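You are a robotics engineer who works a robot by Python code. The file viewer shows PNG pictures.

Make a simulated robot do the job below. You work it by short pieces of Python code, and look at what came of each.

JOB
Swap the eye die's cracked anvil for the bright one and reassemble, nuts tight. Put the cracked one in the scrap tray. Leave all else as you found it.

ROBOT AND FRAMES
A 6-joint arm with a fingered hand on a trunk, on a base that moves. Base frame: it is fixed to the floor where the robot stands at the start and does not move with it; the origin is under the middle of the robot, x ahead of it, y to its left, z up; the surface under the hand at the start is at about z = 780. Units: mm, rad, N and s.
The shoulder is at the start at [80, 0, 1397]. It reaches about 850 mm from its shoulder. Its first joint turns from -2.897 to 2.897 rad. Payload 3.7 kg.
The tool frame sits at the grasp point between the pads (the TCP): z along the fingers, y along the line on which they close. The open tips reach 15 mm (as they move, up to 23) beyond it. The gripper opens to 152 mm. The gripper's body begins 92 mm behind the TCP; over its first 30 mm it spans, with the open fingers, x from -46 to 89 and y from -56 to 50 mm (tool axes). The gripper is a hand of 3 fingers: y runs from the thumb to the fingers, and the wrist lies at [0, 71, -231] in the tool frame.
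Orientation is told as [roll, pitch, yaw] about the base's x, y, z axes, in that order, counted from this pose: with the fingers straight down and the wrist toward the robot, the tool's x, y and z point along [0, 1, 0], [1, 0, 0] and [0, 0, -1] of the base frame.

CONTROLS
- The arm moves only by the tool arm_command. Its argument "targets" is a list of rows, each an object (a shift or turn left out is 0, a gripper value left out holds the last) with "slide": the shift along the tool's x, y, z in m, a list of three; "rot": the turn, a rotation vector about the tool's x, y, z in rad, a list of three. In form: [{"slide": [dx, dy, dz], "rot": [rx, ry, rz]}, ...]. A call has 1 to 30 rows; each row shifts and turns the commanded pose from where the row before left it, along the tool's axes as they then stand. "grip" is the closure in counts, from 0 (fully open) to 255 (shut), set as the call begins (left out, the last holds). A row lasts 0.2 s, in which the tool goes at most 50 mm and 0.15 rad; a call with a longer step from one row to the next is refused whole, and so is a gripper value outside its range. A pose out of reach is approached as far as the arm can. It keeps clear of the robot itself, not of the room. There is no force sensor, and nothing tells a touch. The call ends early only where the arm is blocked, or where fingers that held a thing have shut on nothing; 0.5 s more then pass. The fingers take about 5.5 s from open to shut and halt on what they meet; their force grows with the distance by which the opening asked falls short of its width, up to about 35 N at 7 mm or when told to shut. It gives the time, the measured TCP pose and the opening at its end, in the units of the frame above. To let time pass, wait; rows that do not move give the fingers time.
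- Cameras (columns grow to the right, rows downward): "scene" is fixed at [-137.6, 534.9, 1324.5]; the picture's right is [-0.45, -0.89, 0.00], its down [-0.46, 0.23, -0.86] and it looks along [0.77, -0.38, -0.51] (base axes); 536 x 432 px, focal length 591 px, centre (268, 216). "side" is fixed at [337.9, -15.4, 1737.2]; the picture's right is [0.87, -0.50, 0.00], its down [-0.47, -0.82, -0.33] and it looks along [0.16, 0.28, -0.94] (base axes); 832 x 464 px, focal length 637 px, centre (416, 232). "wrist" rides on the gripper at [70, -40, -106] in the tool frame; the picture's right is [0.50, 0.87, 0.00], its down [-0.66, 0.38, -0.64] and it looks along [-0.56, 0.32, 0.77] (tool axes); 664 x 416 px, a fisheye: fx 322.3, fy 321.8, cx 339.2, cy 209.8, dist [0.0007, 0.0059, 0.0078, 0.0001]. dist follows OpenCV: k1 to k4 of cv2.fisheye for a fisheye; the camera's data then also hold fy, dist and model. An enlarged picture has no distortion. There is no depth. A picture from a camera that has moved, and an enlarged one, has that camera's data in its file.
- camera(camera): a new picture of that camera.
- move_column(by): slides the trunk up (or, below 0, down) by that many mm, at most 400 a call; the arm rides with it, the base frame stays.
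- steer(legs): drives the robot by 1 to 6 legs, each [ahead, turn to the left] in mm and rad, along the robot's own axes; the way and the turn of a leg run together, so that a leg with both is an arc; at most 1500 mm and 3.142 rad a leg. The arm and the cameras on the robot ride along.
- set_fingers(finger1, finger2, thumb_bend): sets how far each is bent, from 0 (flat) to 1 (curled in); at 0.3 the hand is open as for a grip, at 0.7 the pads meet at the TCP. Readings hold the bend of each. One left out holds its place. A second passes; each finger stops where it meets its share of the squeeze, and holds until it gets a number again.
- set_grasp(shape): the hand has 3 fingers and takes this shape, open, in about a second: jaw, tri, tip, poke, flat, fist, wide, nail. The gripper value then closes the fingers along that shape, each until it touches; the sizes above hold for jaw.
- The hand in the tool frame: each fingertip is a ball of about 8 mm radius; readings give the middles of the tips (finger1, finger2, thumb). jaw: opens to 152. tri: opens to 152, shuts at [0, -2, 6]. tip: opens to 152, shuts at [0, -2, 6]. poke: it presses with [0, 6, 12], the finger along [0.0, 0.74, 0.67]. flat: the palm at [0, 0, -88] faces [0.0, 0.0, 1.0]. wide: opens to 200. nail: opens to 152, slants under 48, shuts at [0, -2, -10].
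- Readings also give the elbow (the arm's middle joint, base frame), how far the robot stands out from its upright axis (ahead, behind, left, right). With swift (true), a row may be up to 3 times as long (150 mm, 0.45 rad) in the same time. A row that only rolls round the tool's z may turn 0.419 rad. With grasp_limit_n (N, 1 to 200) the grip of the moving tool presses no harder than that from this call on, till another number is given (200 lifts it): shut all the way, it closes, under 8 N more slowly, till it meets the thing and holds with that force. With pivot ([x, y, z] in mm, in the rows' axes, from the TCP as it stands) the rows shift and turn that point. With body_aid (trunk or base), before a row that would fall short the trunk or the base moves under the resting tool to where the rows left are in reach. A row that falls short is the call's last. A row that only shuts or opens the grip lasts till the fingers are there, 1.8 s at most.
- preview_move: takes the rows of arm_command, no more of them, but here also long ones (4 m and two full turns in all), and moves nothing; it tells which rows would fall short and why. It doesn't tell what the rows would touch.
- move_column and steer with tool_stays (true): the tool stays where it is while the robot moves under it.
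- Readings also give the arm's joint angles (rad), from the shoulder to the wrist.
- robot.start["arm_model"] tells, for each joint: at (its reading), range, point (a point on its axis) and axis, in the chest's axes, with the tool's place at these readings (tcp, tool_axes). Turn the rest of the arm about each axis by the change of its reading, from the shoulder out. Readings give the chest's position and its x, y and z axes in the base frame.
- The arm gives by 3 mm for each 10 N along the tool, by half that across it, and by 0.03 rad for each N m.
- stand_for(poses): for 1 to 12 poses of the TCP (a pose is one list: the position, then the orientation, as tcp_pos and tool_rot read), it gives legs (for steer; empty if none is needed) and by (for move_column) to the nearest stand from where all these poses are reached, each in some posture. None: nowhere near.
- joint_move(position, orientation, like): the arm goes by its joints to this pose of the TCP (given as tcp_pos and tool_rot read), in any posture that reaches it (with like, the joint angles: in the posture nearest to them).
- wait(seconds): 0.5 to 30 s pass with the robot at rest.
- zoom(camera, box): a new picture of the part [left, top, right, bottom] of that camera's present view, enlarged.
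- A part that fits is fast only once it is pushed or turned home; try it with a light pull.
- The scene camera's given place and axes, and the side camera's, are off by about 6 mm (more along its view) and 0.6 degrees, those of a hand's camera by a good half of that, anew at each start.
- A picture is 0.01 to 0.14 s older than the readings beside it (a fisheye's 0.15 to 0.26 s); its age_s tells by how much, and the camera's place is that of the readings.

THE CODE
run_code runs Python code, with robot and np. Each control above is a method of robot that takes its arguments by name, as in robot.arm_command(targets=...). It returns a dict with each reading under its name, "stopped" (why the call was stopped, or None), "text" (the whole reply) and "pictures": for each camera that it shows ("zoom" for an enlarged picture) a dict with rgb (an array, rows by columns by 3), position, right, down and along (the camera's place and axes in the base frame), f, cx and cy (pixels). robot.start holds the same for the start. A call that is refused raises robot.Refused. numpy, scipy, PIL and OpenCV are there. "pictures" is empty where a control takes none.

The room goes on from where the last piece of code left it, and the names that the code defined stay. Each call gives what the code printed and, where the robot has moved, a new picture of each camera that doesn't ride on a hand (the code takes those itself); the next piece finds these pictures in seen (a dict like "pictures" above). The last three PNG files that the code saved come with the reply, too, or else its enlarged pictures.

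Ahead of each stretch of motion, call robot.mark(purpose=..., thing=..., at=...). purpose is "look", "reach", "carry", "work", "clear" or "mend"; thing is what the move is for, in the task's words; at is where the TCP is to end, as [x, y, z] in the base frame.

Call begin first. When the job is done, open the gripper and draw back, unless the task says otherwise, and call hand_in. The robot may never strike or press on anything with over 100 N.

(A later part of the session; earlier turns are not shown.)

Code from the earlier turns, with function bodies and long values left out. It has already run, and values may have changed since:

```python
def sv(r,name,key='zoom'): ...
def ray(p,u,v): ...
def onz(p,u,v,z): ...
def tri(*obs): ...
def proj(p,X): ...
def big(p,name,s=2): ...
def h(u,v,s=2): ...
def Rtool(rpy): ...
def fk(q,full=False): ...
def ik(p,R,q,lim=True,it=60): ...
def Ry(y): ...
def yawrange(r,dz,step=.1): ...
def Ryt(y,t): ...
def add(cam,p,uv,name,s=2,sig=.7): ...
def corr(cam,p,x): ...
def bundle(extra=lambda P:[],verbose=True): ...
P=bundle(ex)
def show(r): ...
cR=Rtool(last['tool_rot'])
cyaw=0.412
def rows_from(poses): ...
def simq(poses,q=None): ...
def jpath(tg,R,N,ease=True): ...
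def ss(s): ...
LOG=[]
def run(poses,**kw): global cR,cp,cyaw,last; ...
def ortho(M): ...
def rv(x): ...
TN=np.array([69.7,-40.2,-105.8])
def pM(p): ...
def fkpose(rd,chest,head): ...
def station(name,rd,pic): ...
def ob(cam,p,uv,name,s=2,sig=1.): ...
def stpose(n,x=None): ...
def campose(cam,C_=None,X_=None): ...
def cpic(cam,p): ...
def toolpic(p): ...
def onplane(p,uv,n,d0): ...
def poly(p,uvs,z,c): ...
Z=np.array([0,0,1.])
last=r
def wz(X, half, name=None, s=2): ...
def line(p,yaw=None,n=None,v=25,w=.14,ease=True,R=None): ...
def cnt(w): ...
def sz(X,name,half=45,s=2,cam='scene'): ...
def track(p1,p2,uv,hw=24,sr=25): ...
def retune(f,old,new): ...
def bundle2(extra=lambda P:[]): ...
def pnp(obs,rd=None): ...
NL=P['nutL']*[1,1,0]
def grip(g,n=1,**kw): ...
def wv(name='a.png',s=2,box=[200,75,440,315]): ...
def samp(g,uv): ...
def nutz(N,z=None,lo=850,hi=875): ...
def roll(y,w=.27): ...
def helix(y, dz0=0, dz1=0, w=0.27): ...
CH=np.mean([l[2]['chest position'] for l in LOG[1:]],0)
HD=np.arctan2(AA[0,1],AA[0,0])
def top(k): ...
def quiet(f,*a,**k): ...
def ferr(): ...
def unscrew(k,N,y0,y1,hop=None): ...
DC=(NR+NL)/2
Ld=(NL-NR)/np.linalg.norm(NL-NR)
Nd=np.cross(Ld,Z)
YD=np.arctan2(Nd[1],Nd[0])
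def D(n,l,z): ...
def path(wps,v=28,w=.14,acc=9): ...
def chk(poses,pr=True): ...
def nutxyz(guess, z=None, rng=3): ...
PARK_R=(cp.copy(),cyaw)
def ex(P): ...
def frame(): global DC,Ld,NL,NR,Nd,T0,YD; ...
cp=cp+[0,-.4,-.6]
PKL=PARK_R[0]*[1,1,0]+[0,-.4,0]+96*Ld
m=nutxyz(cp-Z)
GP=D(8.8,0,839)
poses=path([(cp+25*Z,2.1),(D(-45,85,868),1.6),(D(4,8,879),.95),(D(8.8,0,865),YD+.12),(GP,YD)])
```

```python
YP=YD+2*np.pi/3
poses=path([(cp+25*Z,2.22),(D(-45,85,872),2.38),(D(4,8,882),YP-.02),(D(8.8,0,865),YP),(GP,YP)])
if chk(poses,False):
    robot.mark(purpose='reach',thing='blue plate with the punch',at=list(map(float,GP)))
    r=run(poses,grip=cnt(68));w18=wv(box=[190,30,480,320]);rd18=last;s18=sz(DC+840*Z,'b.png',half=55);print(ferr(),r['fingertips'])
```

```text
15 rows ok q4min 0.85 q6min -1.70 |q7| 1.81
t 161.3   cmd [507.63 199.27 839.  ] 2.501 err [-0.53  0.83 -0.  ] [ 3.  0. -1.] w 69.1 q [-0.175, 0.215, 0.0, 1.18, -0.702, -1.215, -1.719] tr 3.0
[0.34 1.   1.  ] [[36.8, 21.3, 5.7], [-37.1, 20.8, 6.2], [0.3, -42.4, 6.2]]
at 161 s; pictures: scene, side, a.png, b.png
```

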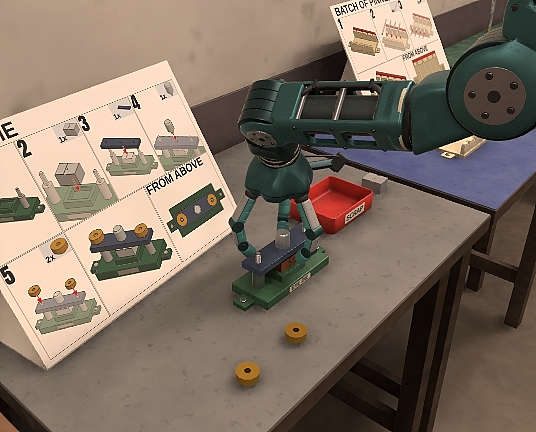

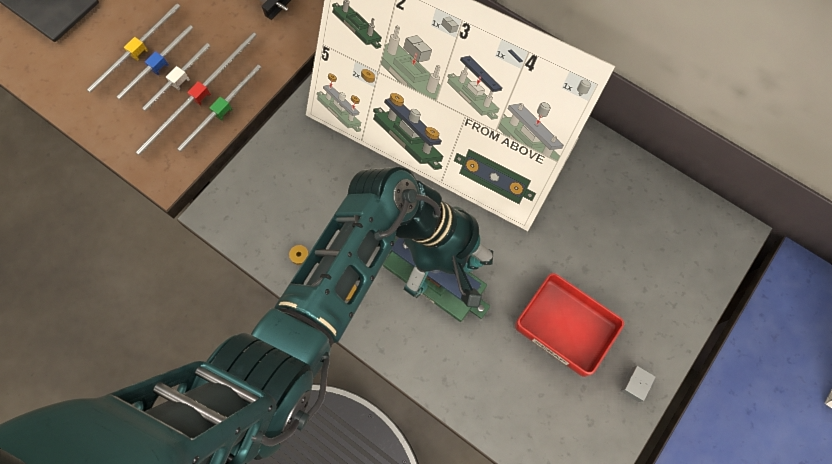

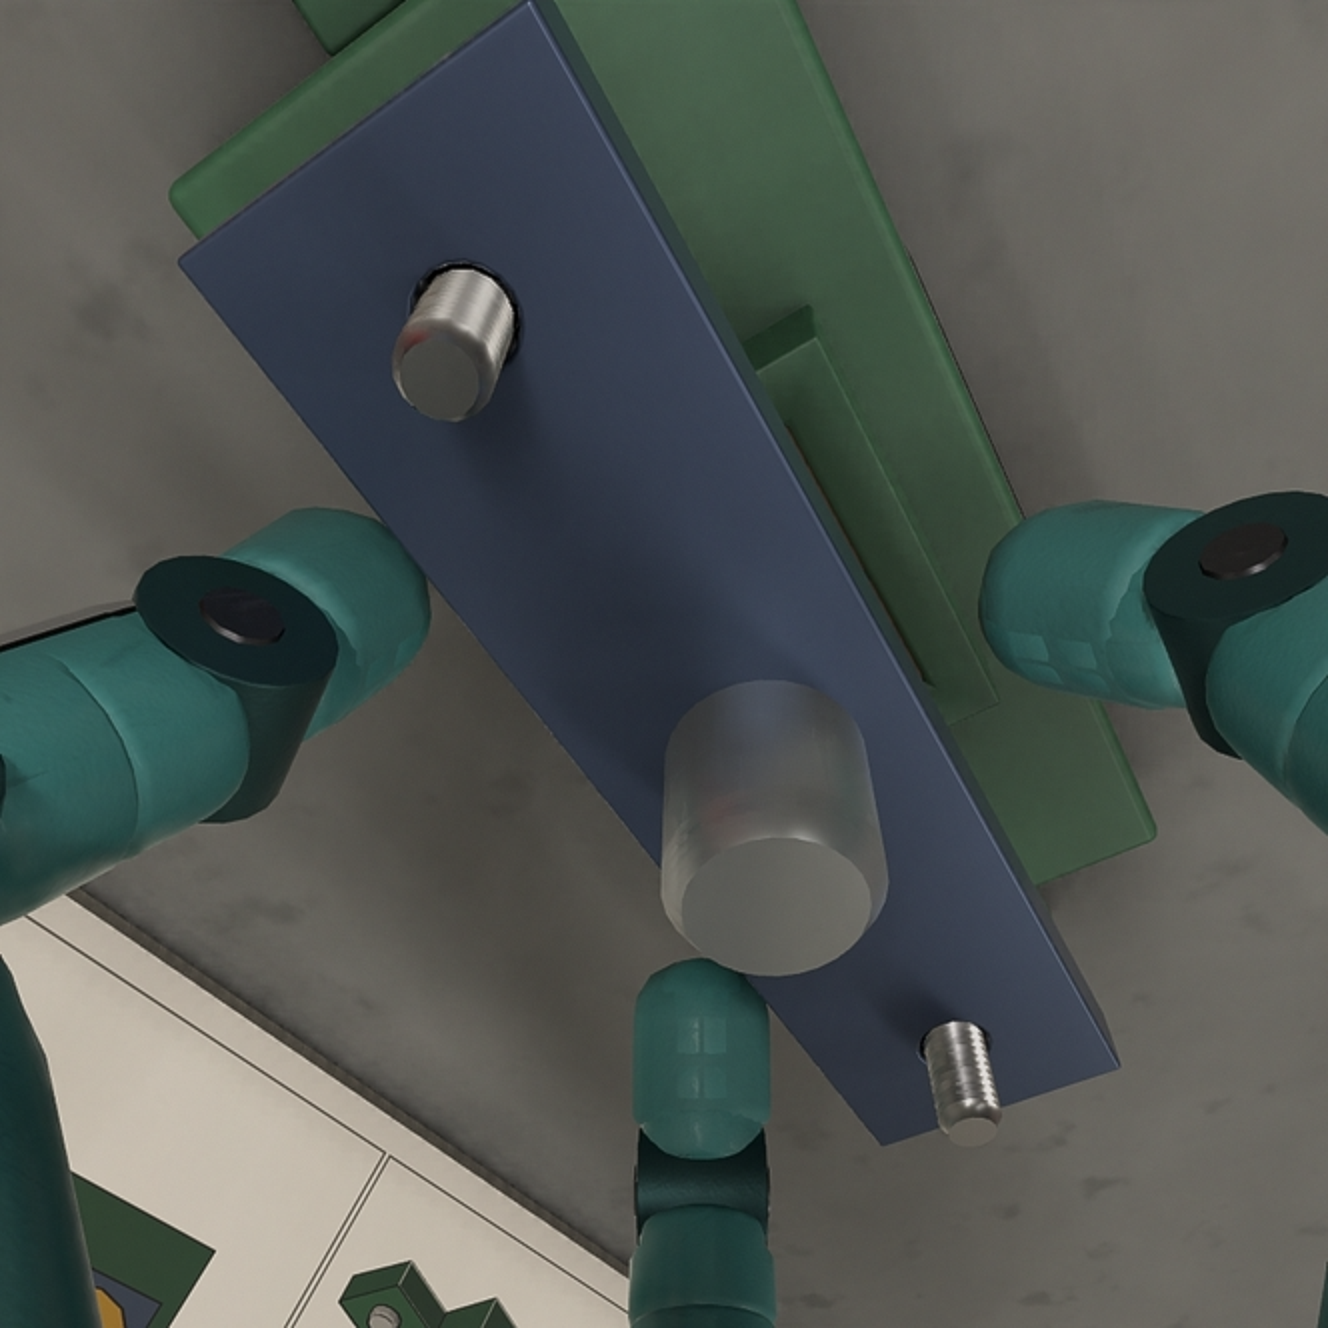

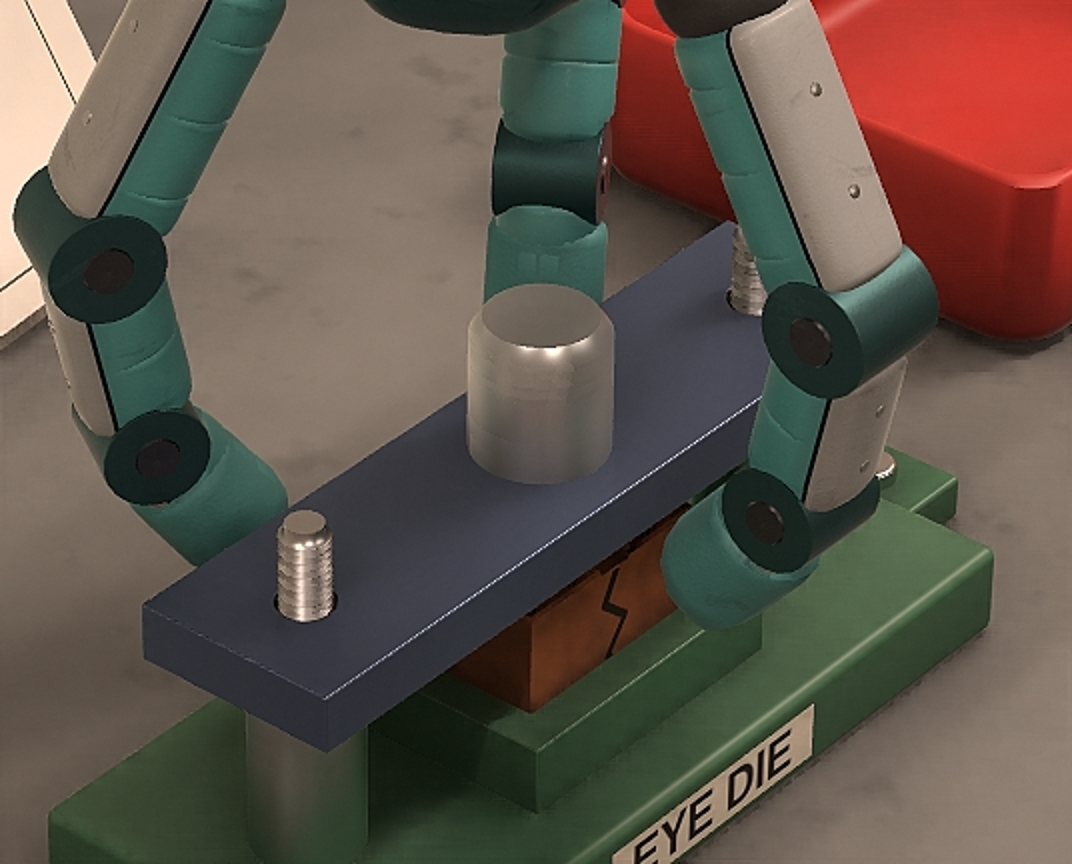

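```python
o18=dict(studR=(440,377),studL=(970,1132),punch=(777,908),pl_br=(178,263),pl_fl=(1121,1066),pl_bl=(882,1146))
p18,R18=pnp([(w18,uv,k) for k,uv in o18.items()])
station('s18',rd18,w18)
for k,uv in o18.items(): ob('s18',w18,uv,k)
def dn(p): return np.array([(p-DC)@Nd,(p-DC)@Ld,p[2]])
print(dn(p18),[dn(p18+R18@t) for t in rd18['fingertips']])
e=GP-p18
if np.abs(e[:2]).max()>.6 or abs(e[2])>1: r=run(line(cp+e,n=1),grip=cnt(62))
r=grip(cnt(43));print(r['fingertips'],r['bend'],ferr())
w19=wv(box=[190,30,480,320]);rd19=last;s19=sz(DC+840*Z,'b.png',half=55)
```

```text
pnp [506.86 199.45 839.53] -cmd [-0.77  0.18  0.53] [ 0.5  1.6 -4.8] res 2.7
[  8.17   0.47 839.53] [array([-34.36,   0.73, 833.89]), array([ 30.07,  36.93, 833.35]), array([ 28.92, -36.49, 833.27])]
t 162.2   cmd [508.39 199.09 838.47] 2.501 err [-1.09  0.51 -0.07] [ 3.  0. -1.] w 62.1 q [-0.173, 0.216, 0.0, 1.176, -0.702, -1.213, -1.721] tr 3.0
t 163.7   cmd [508.39 199.09 838.47] 2.501 err [ 1.91  1.51 -0.17] [ 4. -4. -1.] w 44.6 q [-0.173, 0.223, 0.0, 1.168, -0.703, -1.208, -1.717] tr 3.0
[[30.8, 17.7, 6.8], [-17.5, 9.5, 1.9], [-0.2, -20.8, 2.0]] [0.55, 0.65, 0.6] [2.37 2.27 1.44]
at 164 s; pictures: scene, side, a.png, b.png
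```

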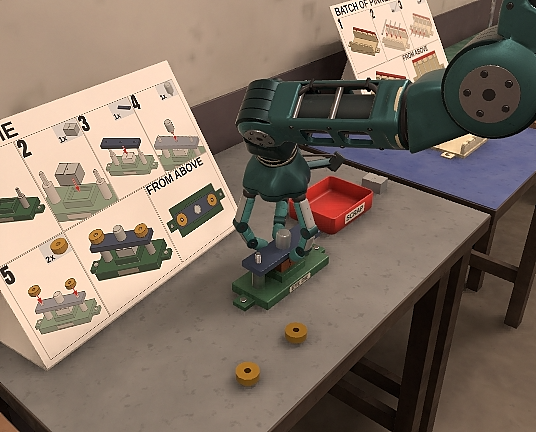

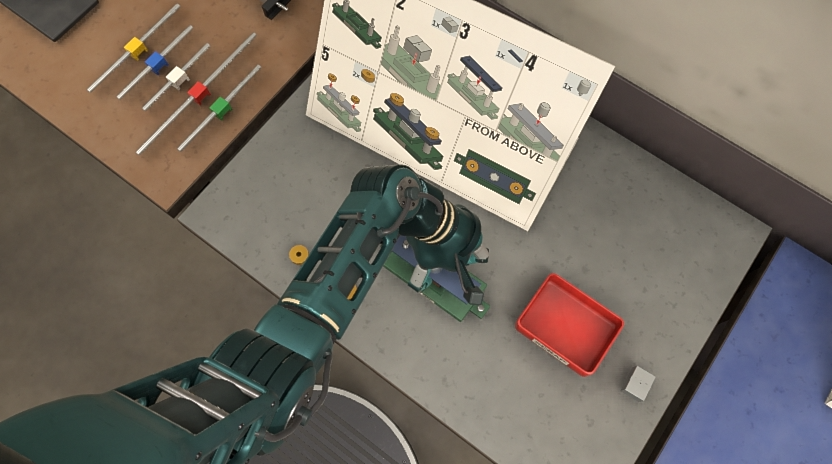

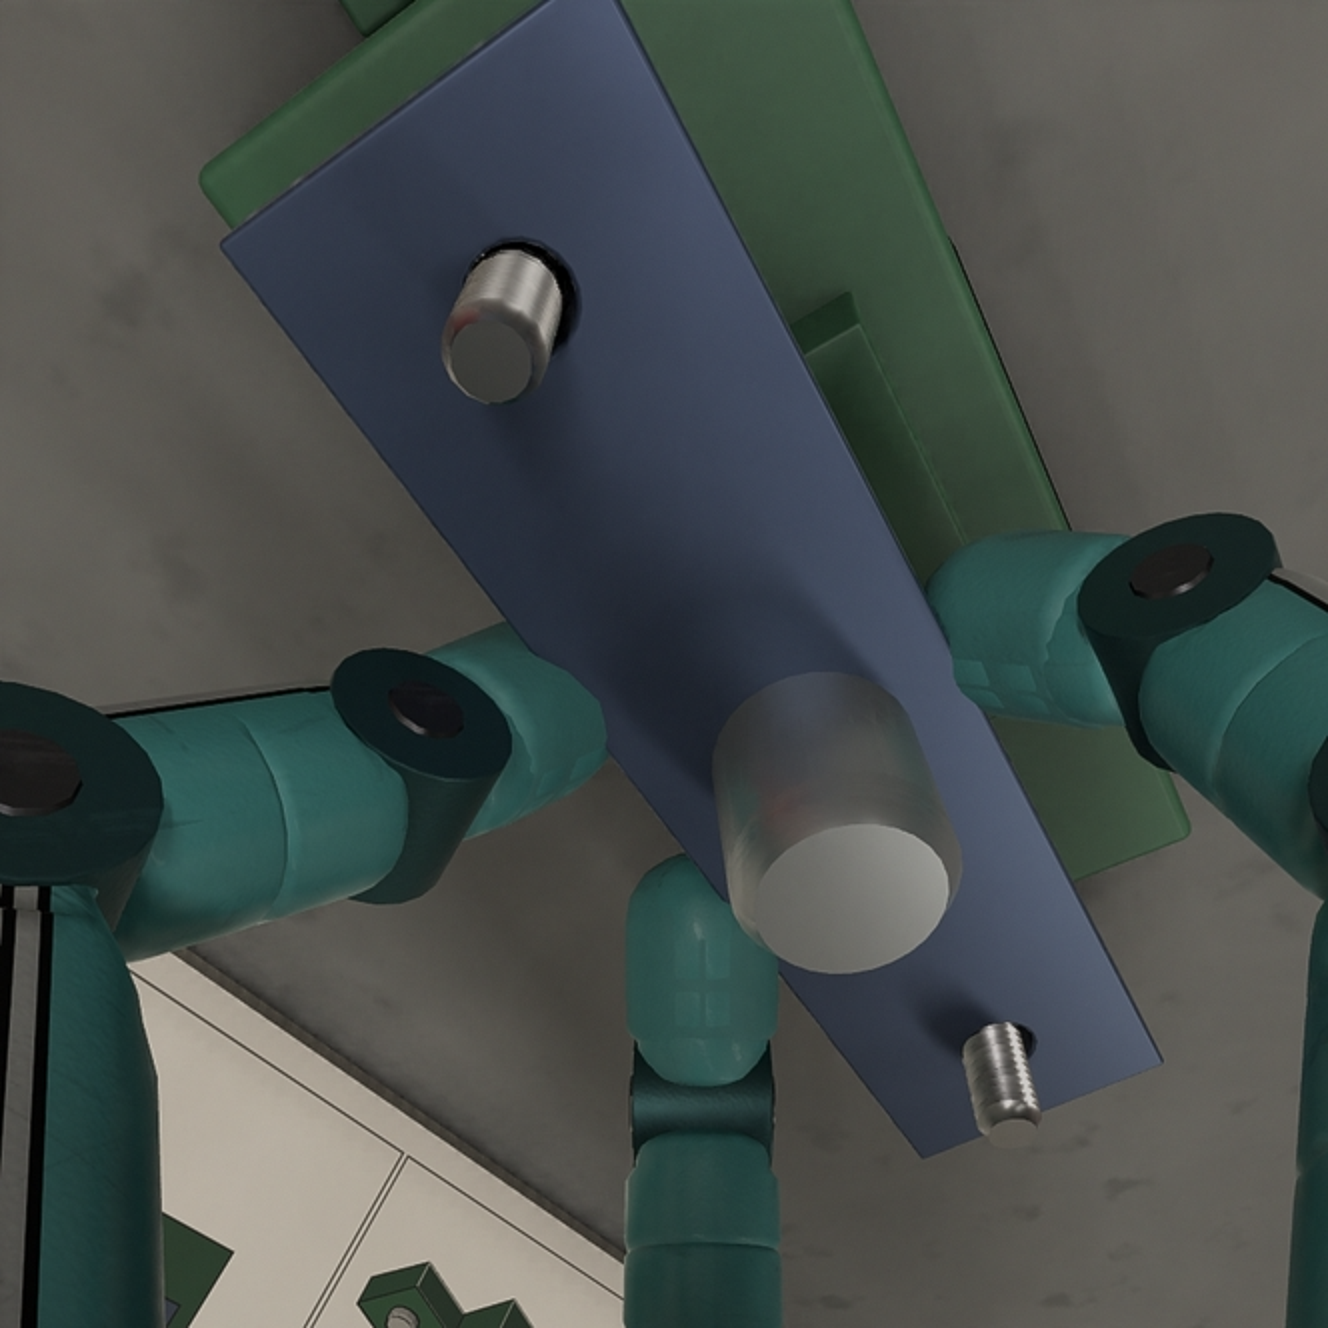

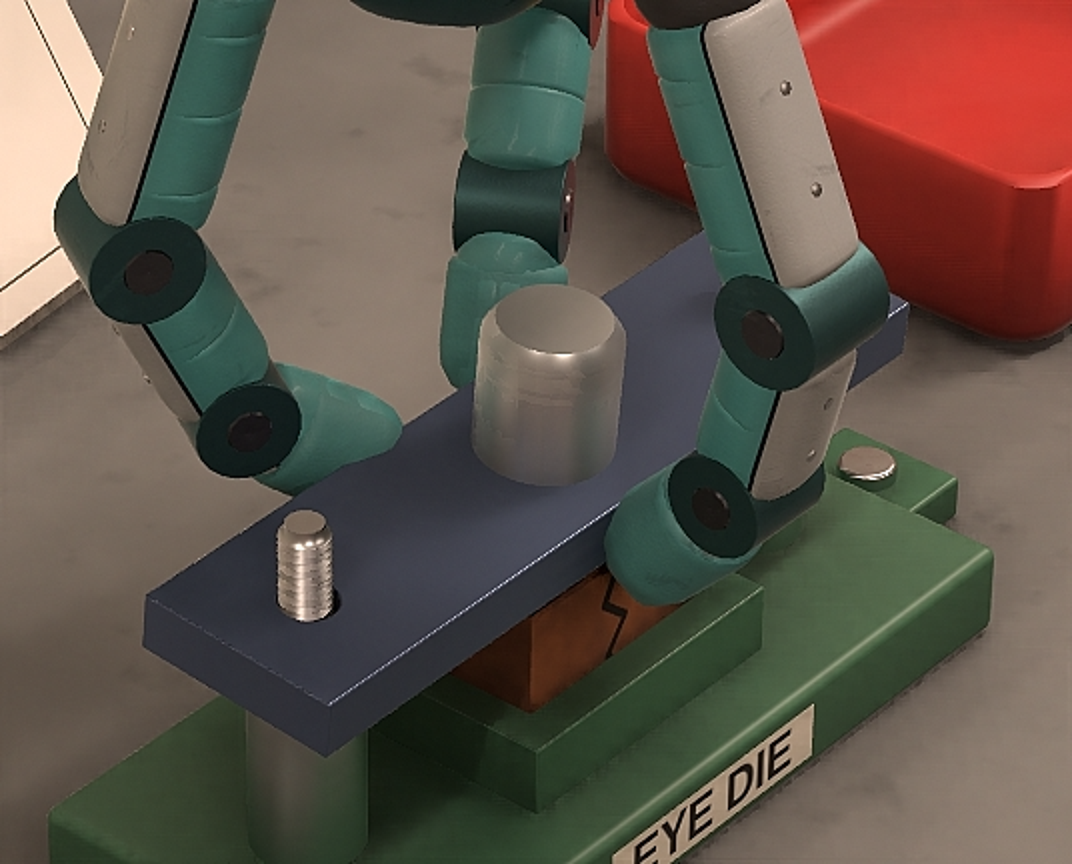

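```python
def fing(**kw):
    global last
    r=robot.set_fingers(**kw);last=r;LOG.append((cp.copy(),cR.copy(),r))
    t=np.array(r['fingertips']);print('t',r['clock'],r['stopped'] or '','bend',r['bend'],'r',np.hypot(t[:,0],t[:,1]),'z',t[:,2],'w',r['grip_width'],'ferr',ferr());return r
robot.mark(purpose='mend',thing='grip on the blue plate',at=list(map(float,cp)))
r=fing(finger1=.595,finger2=.57,thumb_bend=.57);print(r['text'])
w20=wv(box=[190,30,480,320]);rd20=last;s20=sz(DC+840*Z,'b.png',half=55)
```

```text
t 165.0  bend [0.56, 0.56, 0.6] r [34.61 38.25 24.01] z [8.2 0.9 5.5] w 36.3 ferr [1.99 1.6  2.46]
clock: 165.0
tcp_pos: [509.1, 200.8, 840.6]
tool_rot: [-0.005, 0.002, 2.503]
grip_width: 36.3
shape: fingers
bend: [0.56, 0.56, 0.6]
fingertips: [[30.2, 16.9, 8.2], [-33.2, 19.0, 0.9], [0.6, -24.0, 5.5]]
joint angles: [-0.173, 0.22, 0.0, 1.176, -0.703, -1.211, -1.724]
elbow: [239.4, 103.7, 1152.2]
trunk travel left (down, up): [-837.0, 3.0]
robot x, y, heading: [77.1, 9.8, 0.413]
stands out: [521.0, 268.0, 304.0, 304.0]
chest position: [78.2, 11.3, 1476.0]
chest axes: [[0.9168, 0.3993, -0.0001], [-0.3993, 0.9168, 0.0004], [0.0002, -0.0003, 1.0]]
at 165 s; pictures: scene, side, a.png, b.png
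```

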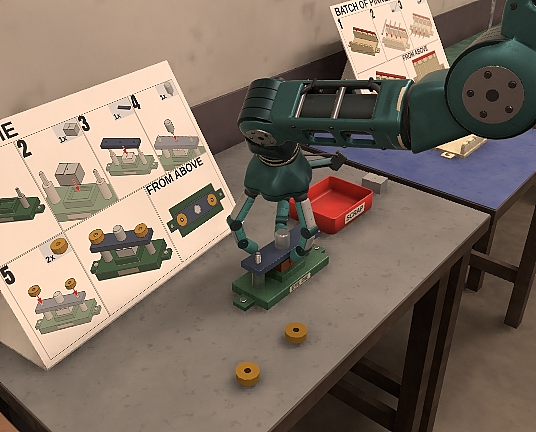

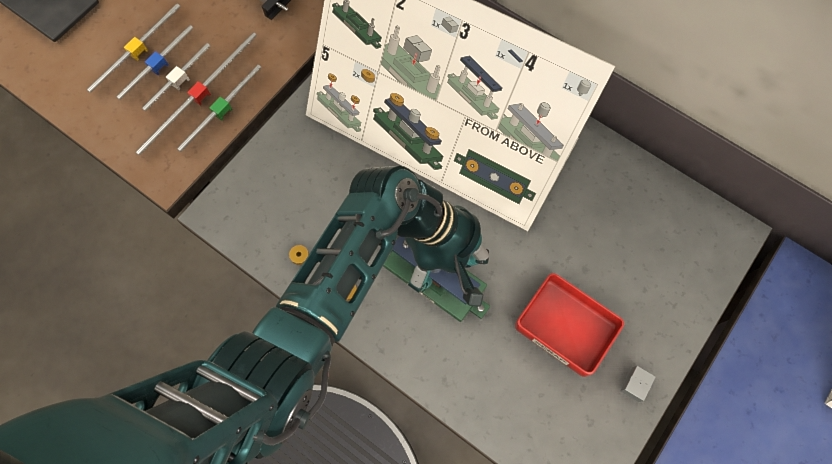

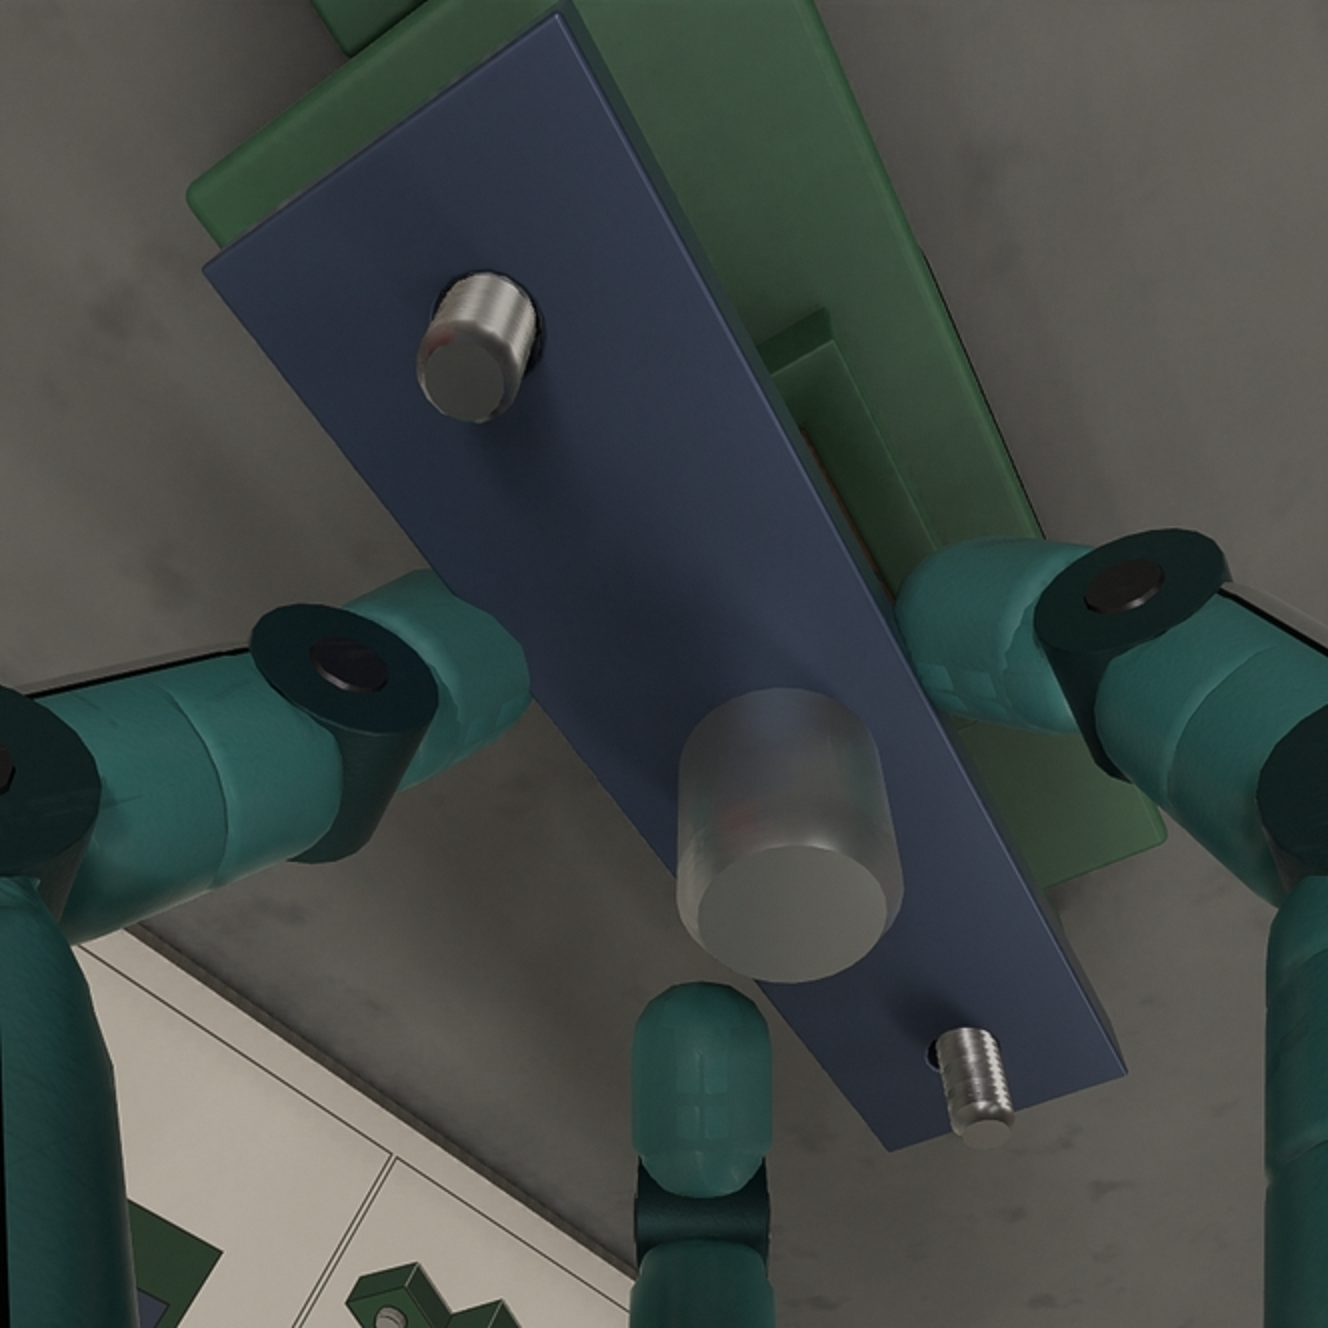

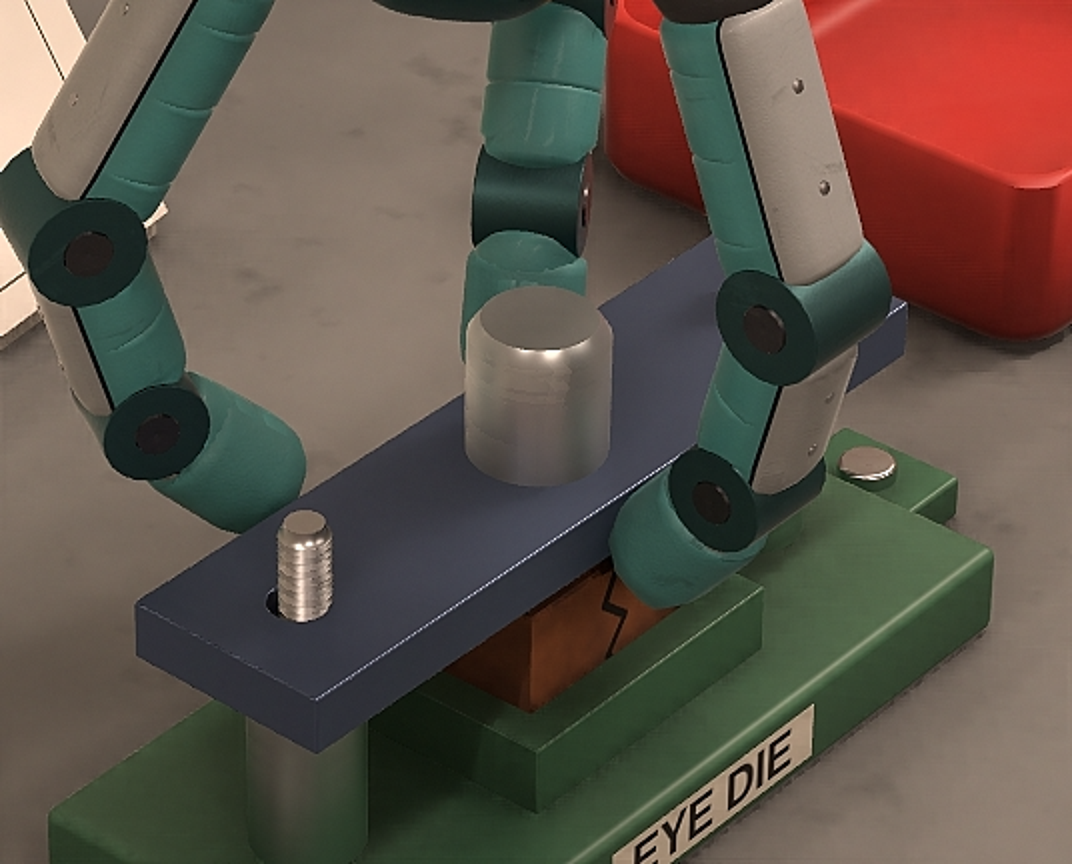

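```python
r=grip(cnt(68));print(r['fingertips'])
r=run(path([(cp+22*Z,YP),(D(0,0,875),YP+.35)]))
robot.mark(purpose='mend',thing='stand for a thumb-opposed grip on the blue plate',at=list(map(float,cp)))
r=robot.steer(legs=[[14,-0.65]],tool_stays=True);print(r['text']);last=r;NLOG=len(LOG);LOG.append((cp.copy(),cR.copy(),r))
w21=wv(box=[190,30,480,320]);rd21=last
```

```text
t 166.5   cmd [508.39 199.09 838.47] 2.501 err [-1.09 -0.09  0.53] [ 2.  1. -2.] w 72.1 q [-0.175, 0.218, 0.0, 1.173, -0.703, -1.211, -1.719] tr 3.0
[[36.4, 20.9, 6.0], [-41.6, 25.1, 6.2], [-0.6, -43.5, 5.9]]
t 168.1   cmd [499.54 195.79 875.  ] 2.851 err [-1.04  0.21  1.7 ] [-5. -0. -3.] w 68.4 q [-0.145, 0.093, 0.0, 1.484, -0.565, -1.138, -2.166] tr 3.0
clock: 174.2
tcp_pos: [499.0, 193.0, 874.5]
tool_rot: [0.003, 0.002, 2.844]
grip_width: 68.4
shape: jaw
bend: [0.52, 0.52, 0.52]
fingertips: [[36.4, 20.9, 6.0], [-37.5, 20.7, 6.5], [-0.6, -43.5, 5.9]]
joint angles: [-0.946, 0.14, 0.0, 1.424, -0.618, -1.21, -2.026]
elbow: [232.3, 46.5, 1143.4]
trunk travel left (down, up): [-837.0, 3.0]
robot x, y, heading: [90.0, 13.4, -0.245]
stands out: [431.0, 268.0, 348.0, 304.0]
chest position: [92.2, 12.6, 1476.4]
chest axes: [[0.9698, -0.2438, 0.0002], [0.2438, 0.9698, -0.0001], [-0.0002, 0.0001, 1.0]]
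at 174 s; pictures: scene, side, a.png
```

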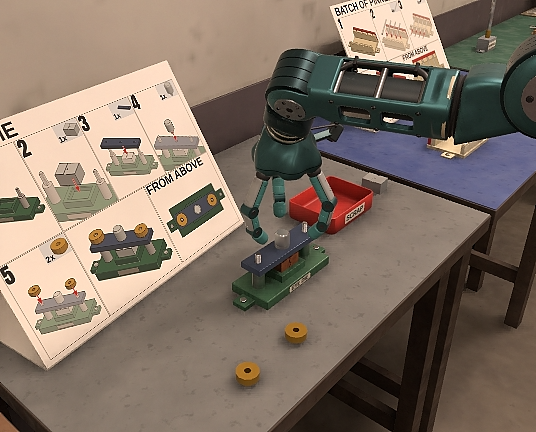

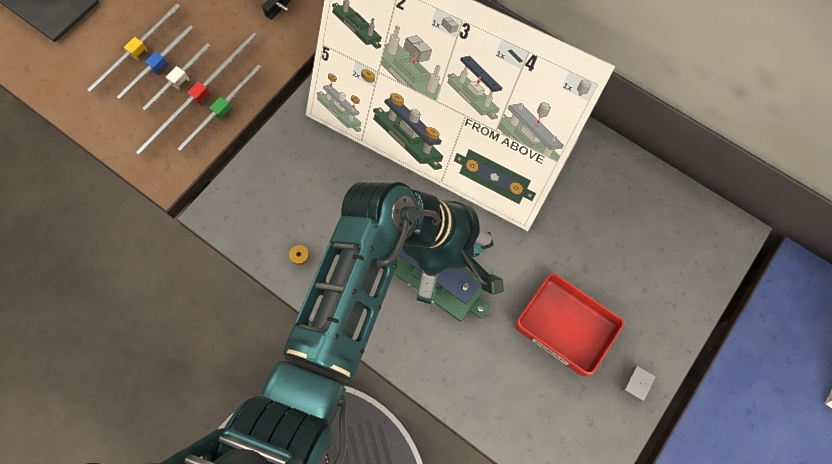

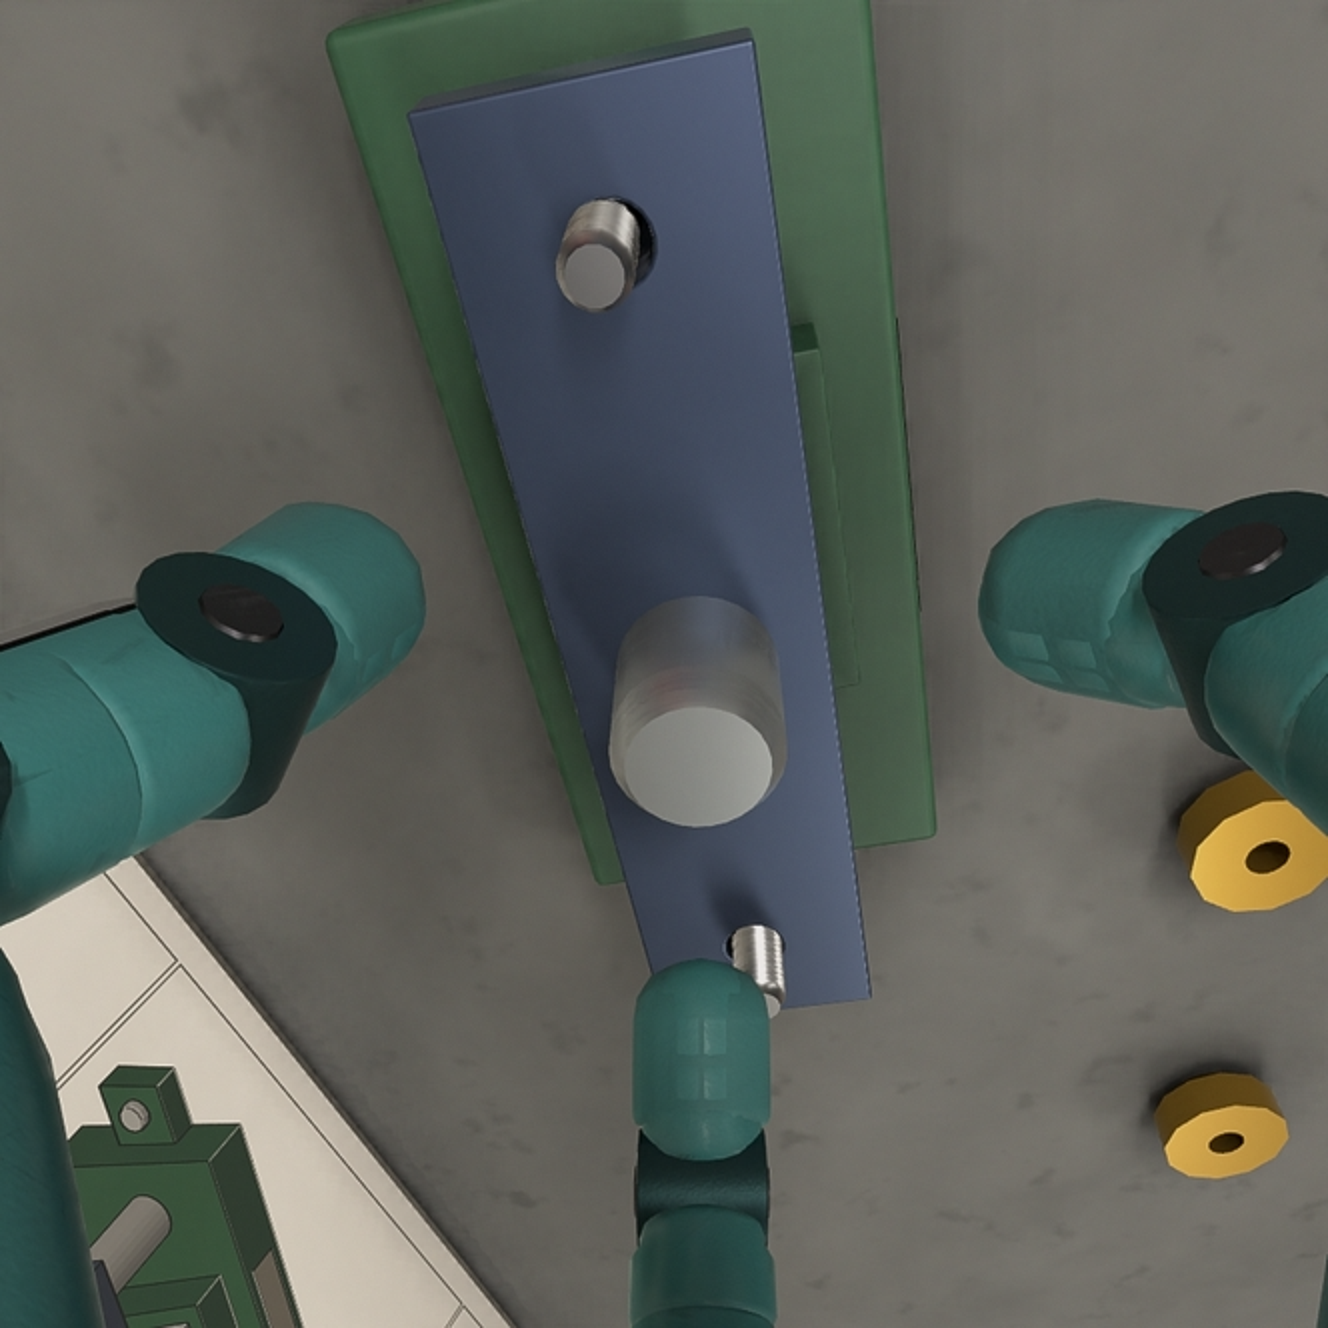

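```python
p21,R21=pnp([(w21,(595,275),'studR'),(w21,(819,349),'seat_fr'),(w21,(859,685),'seat_fl')])
def chest():
    global CH,HD
    L_=LOG[NLOG:];CH=np.mean([np.array(l[2]['chest position'])+[0,0,l[2]['trunk travel left (down, up)'][1]] for l in L_],0)-[0,0,last['trunk travel left (down, up)'][1]]
    A=np.mean([l[2]['chest axes'] for l in L_],0);HD=np.arctan2(A[0,1],A[0,0])
chest();print(fkpose(last,CH,HD)[0],w21['position']-R21@TN)
def ferr():
    chest();p,R=fkpose(last,CH,HD);return p-cp
cp=p21.copy();cyaw=2.846;cR=Ry(cyaw)
YP=YD+np.pi;GP=D(-8.8,0,838.8)
poses=path([(D(-6,0,873),3.3),(D(-8.8,0,858),YP-.02),(GP,YP)])
if chk(poses):
    robot.mark(purpose='reach',thing='blue plate with the punch',at=list(map(float,GP)))
    r=run(poses);w22=wv(box=[190,30,480,320]);rd22=last;s22=sz(DC+840*Z,'b.png',half=55,s=1);print(ferr(),r['fingertips'])
```

```text
pnp [499.6  191.85 874.3 ] -cmd [ 0.05 -3.94 -0.7 ] [ -1.3  -5.7 -11.3] res 1.2
[500.61 193.29 876.18] [500.76 191.96 875.59]
[ -2.69  -2.37 874.22   2.97] [ 1.46 -1.13 -2.16  0.  ]
[ -4.06  -1.18 873.92   3.11] [ 1.48 -1.06 -2.31  0.  ]
[ -5.48  -0.25 873.31  -3.03] [ 1.51 -0.99 -2.48  0.  ]
[ -7.07   0.18 870.32  -2.89] [ 1.52 -0.92 -2.67  0.  ]
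[ -8.76   0.01 859.56  -2.76] [ 1.48 -0.85 -2.85  0.  ]
[ -8.8    0.   848.2   -2.74] [ 1.43 -0.8  -2.88  0.  ]
[ -8.8    0.   841.28  -2.74] [ 1.4  -0.77 -2.88  0.  ]
[ -8.8    0.   838.8   -2.74] [ 1.39 -0.76 -2.88  0.  ]
8 rows ok q4min 1.39 q6min -1.13 |q7| 2.88
t 176.0   cmd [491.46 192.31 838.8 ] 3.548 err [0.34 1.19 1.5 ] [-8. -2. -7.] w 68.4 q [-0.841, 0.061, 0.0, 1.386, -0.188, -0.766, -2.859] tr 3.0
[2.13 1.64 1.69] [[36.4, 20.9, 6.0], [-37.5, 20.7, 6.5], [-0.6, -43.5, 5.9]]
at 176 s; pictures: scene, side, a.png, b.png
```

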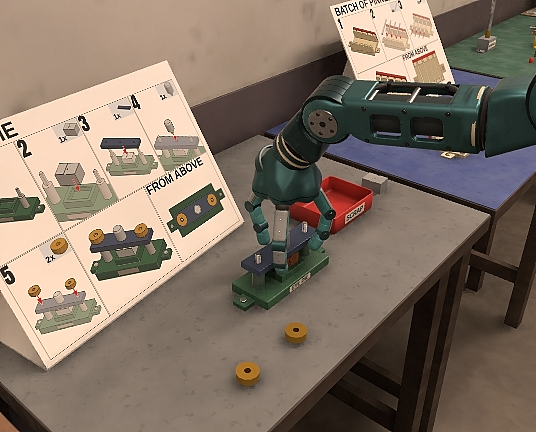

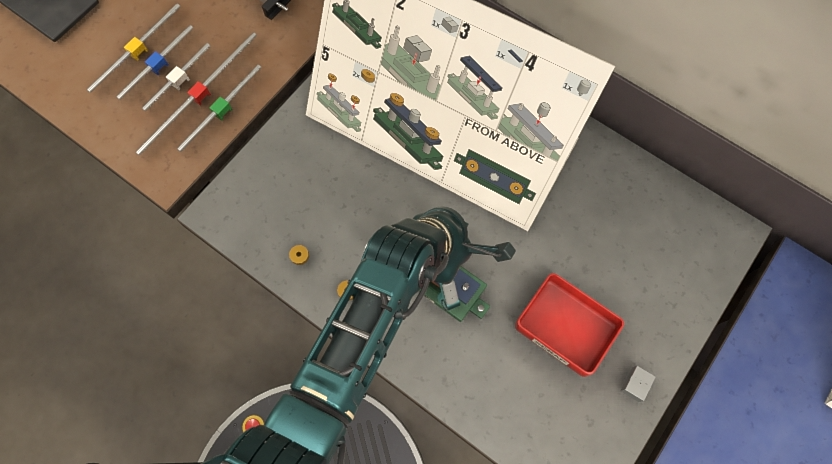

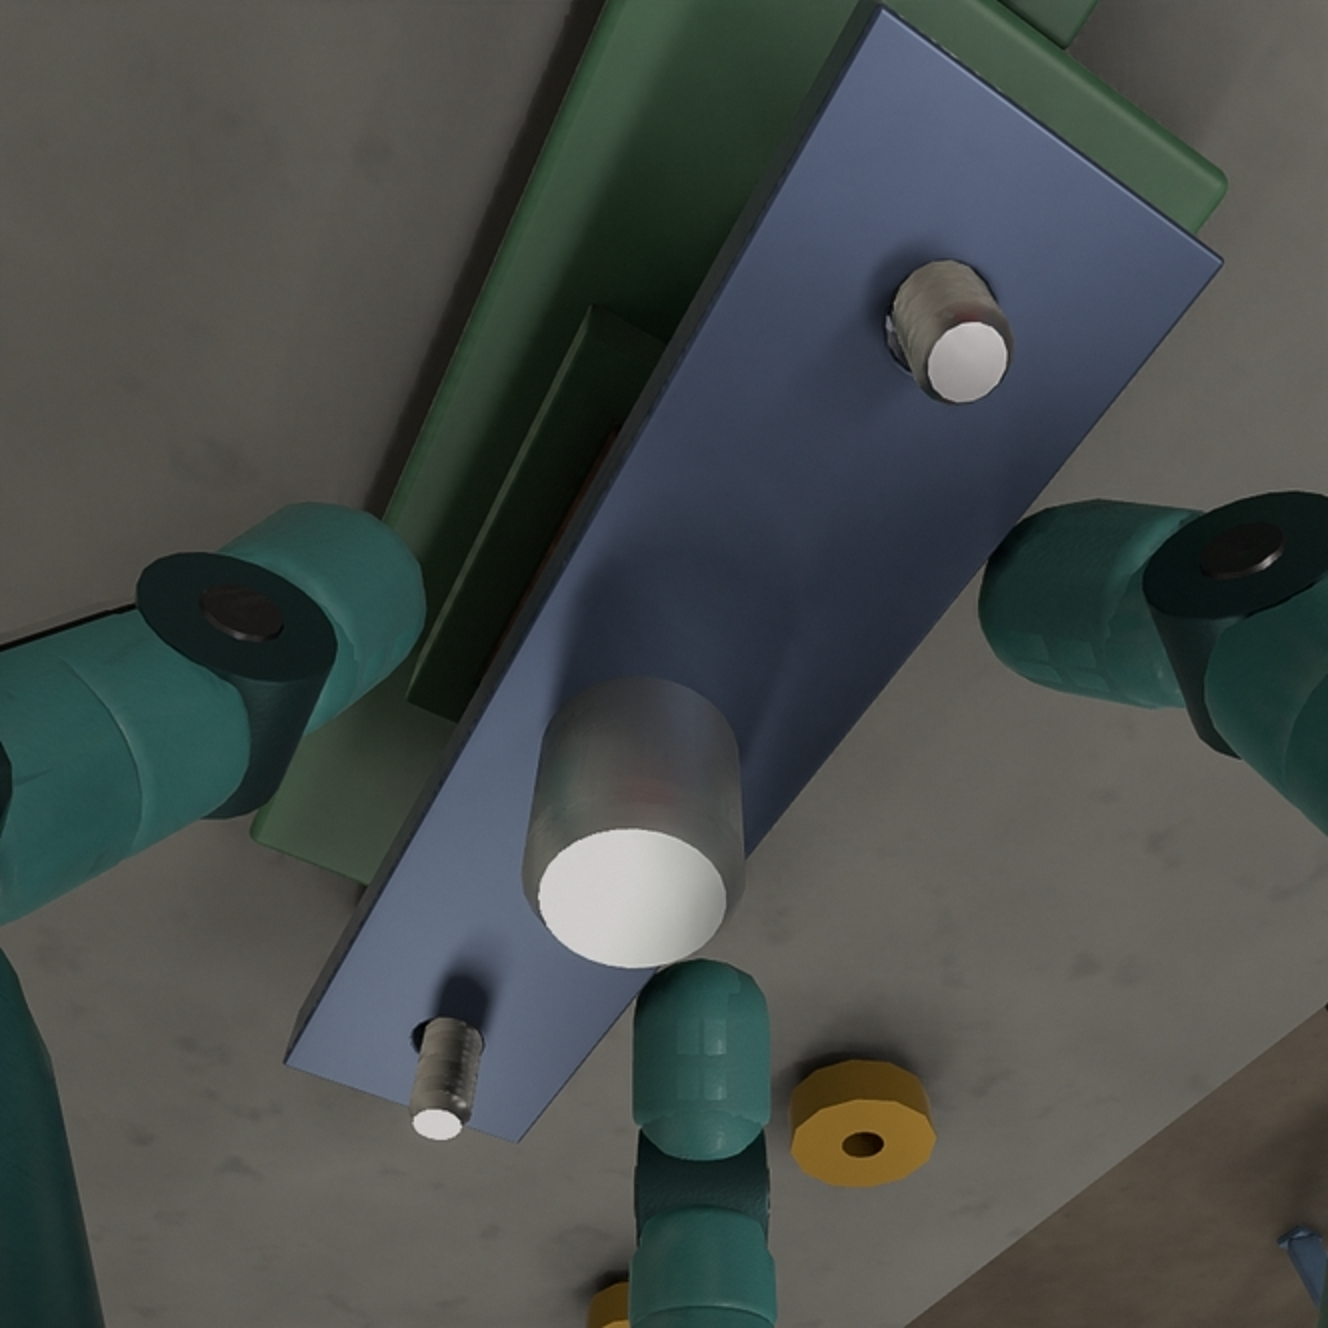

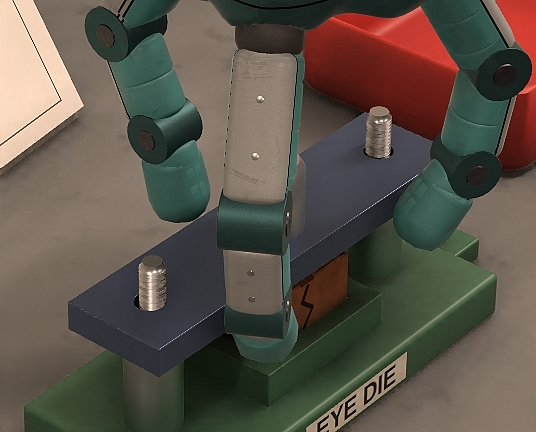

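```python
for a,b in (('seat_br','seat_fl'),('seat_bl','seat_fr')): P[a]=(2*DC-P[b])*[1,1,0]+807.6*Z
P['seat_br_b']=P['seat_br']*[1,1,0]+796.2*Z
print([(k,dn(P[k])) for k in P if k.startswith('seat')])
o22=dict(studR=(968,361),studL=(437,1124),seat_bl=(407,701),seat_br_b=(591,303))
p22,R22=pnp([(w22,uv,k) for k,uv in o22.items()])
station('s22',rd22,w22)
for k,uv in o22.items(): ob('s22',w22,uv,k)
print(dn(p22),[dn(p22+R22@t) for t in rd22['fingertips']])
cp=p22.copy();cR=rv([-.004,-.001,-.003])@cR
r=run([(D(-8.3,0,838.8),Ry(YP))],grip=cnt(62))
r=grip(cnt(44),grasp_limit_n=20);t=np.array(r['fingertips']);print(t,np.hypot(t[:,0],t[:,1]),r['bend'],ferr())
w23=wv(box=[190,30,480,320]);rd23=last;s23=sz(DC+840*Z,'b.png',half=55)
```

```text
[('seat_fl', array([-22.55,  27.67, 808.03])), ('seat_fl_b', array([-22.71,  27.61, 796.5 ])), ('seat_fr', array([-22.25, -27.73, 807.33])), ('seat_fr_b', array([-22.5 , -27.88, 795.91])), ('seat_br', array([ 22.55, -27.67, 807.6 ])), ('seat_bl', array([ 22.25,  27.73, 807.6 ])), ('seat_br_b', array([ 22.55, -27.67, 796.2 ]))]
pnp [491.74 193.25 841.3 ] -cmd [0.28 0.94 2.5 ] [-7.4 -1.  -8.1] res 0.6
[ -8.17   0.75 841.3 ] [array([-29.38, -35.52, 835.6 ]), array([-28.58,  38.37, 834.57]), array([ 35.32,   0.95, 835.31])]
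t 176.7   cmd [491.92 192.51 838.8 ] 3.548 err [-0.02  1.49 -1.1 ] [0. 4. 4.] w 57.7 q [-0.833, 0.063, 0.0, 1.377, -0.166, -0.761, -2.885] tr 3.0
t 178.0   cmd [491.92 192.51 838.8 ] 3.548 err [-1.32 -1.31 -2.1 ] [0. 4. 2.] w 47.5 q [-0.833, 0.059, 0.0, 1.377, -0.166, -0.759, -2.883] tr 3.0
[[ 21.2  12.1   2.5]
 [-20.8  12.2   3.8]
 [  0.4 -33.6   6. ]] [24.41 24.11 33.6 ] [0.62, 0.62, 0.56] [-1.18 -0.19 -1.8 ]
at 178 s; pictures: scene, side, a.png, b.png
```

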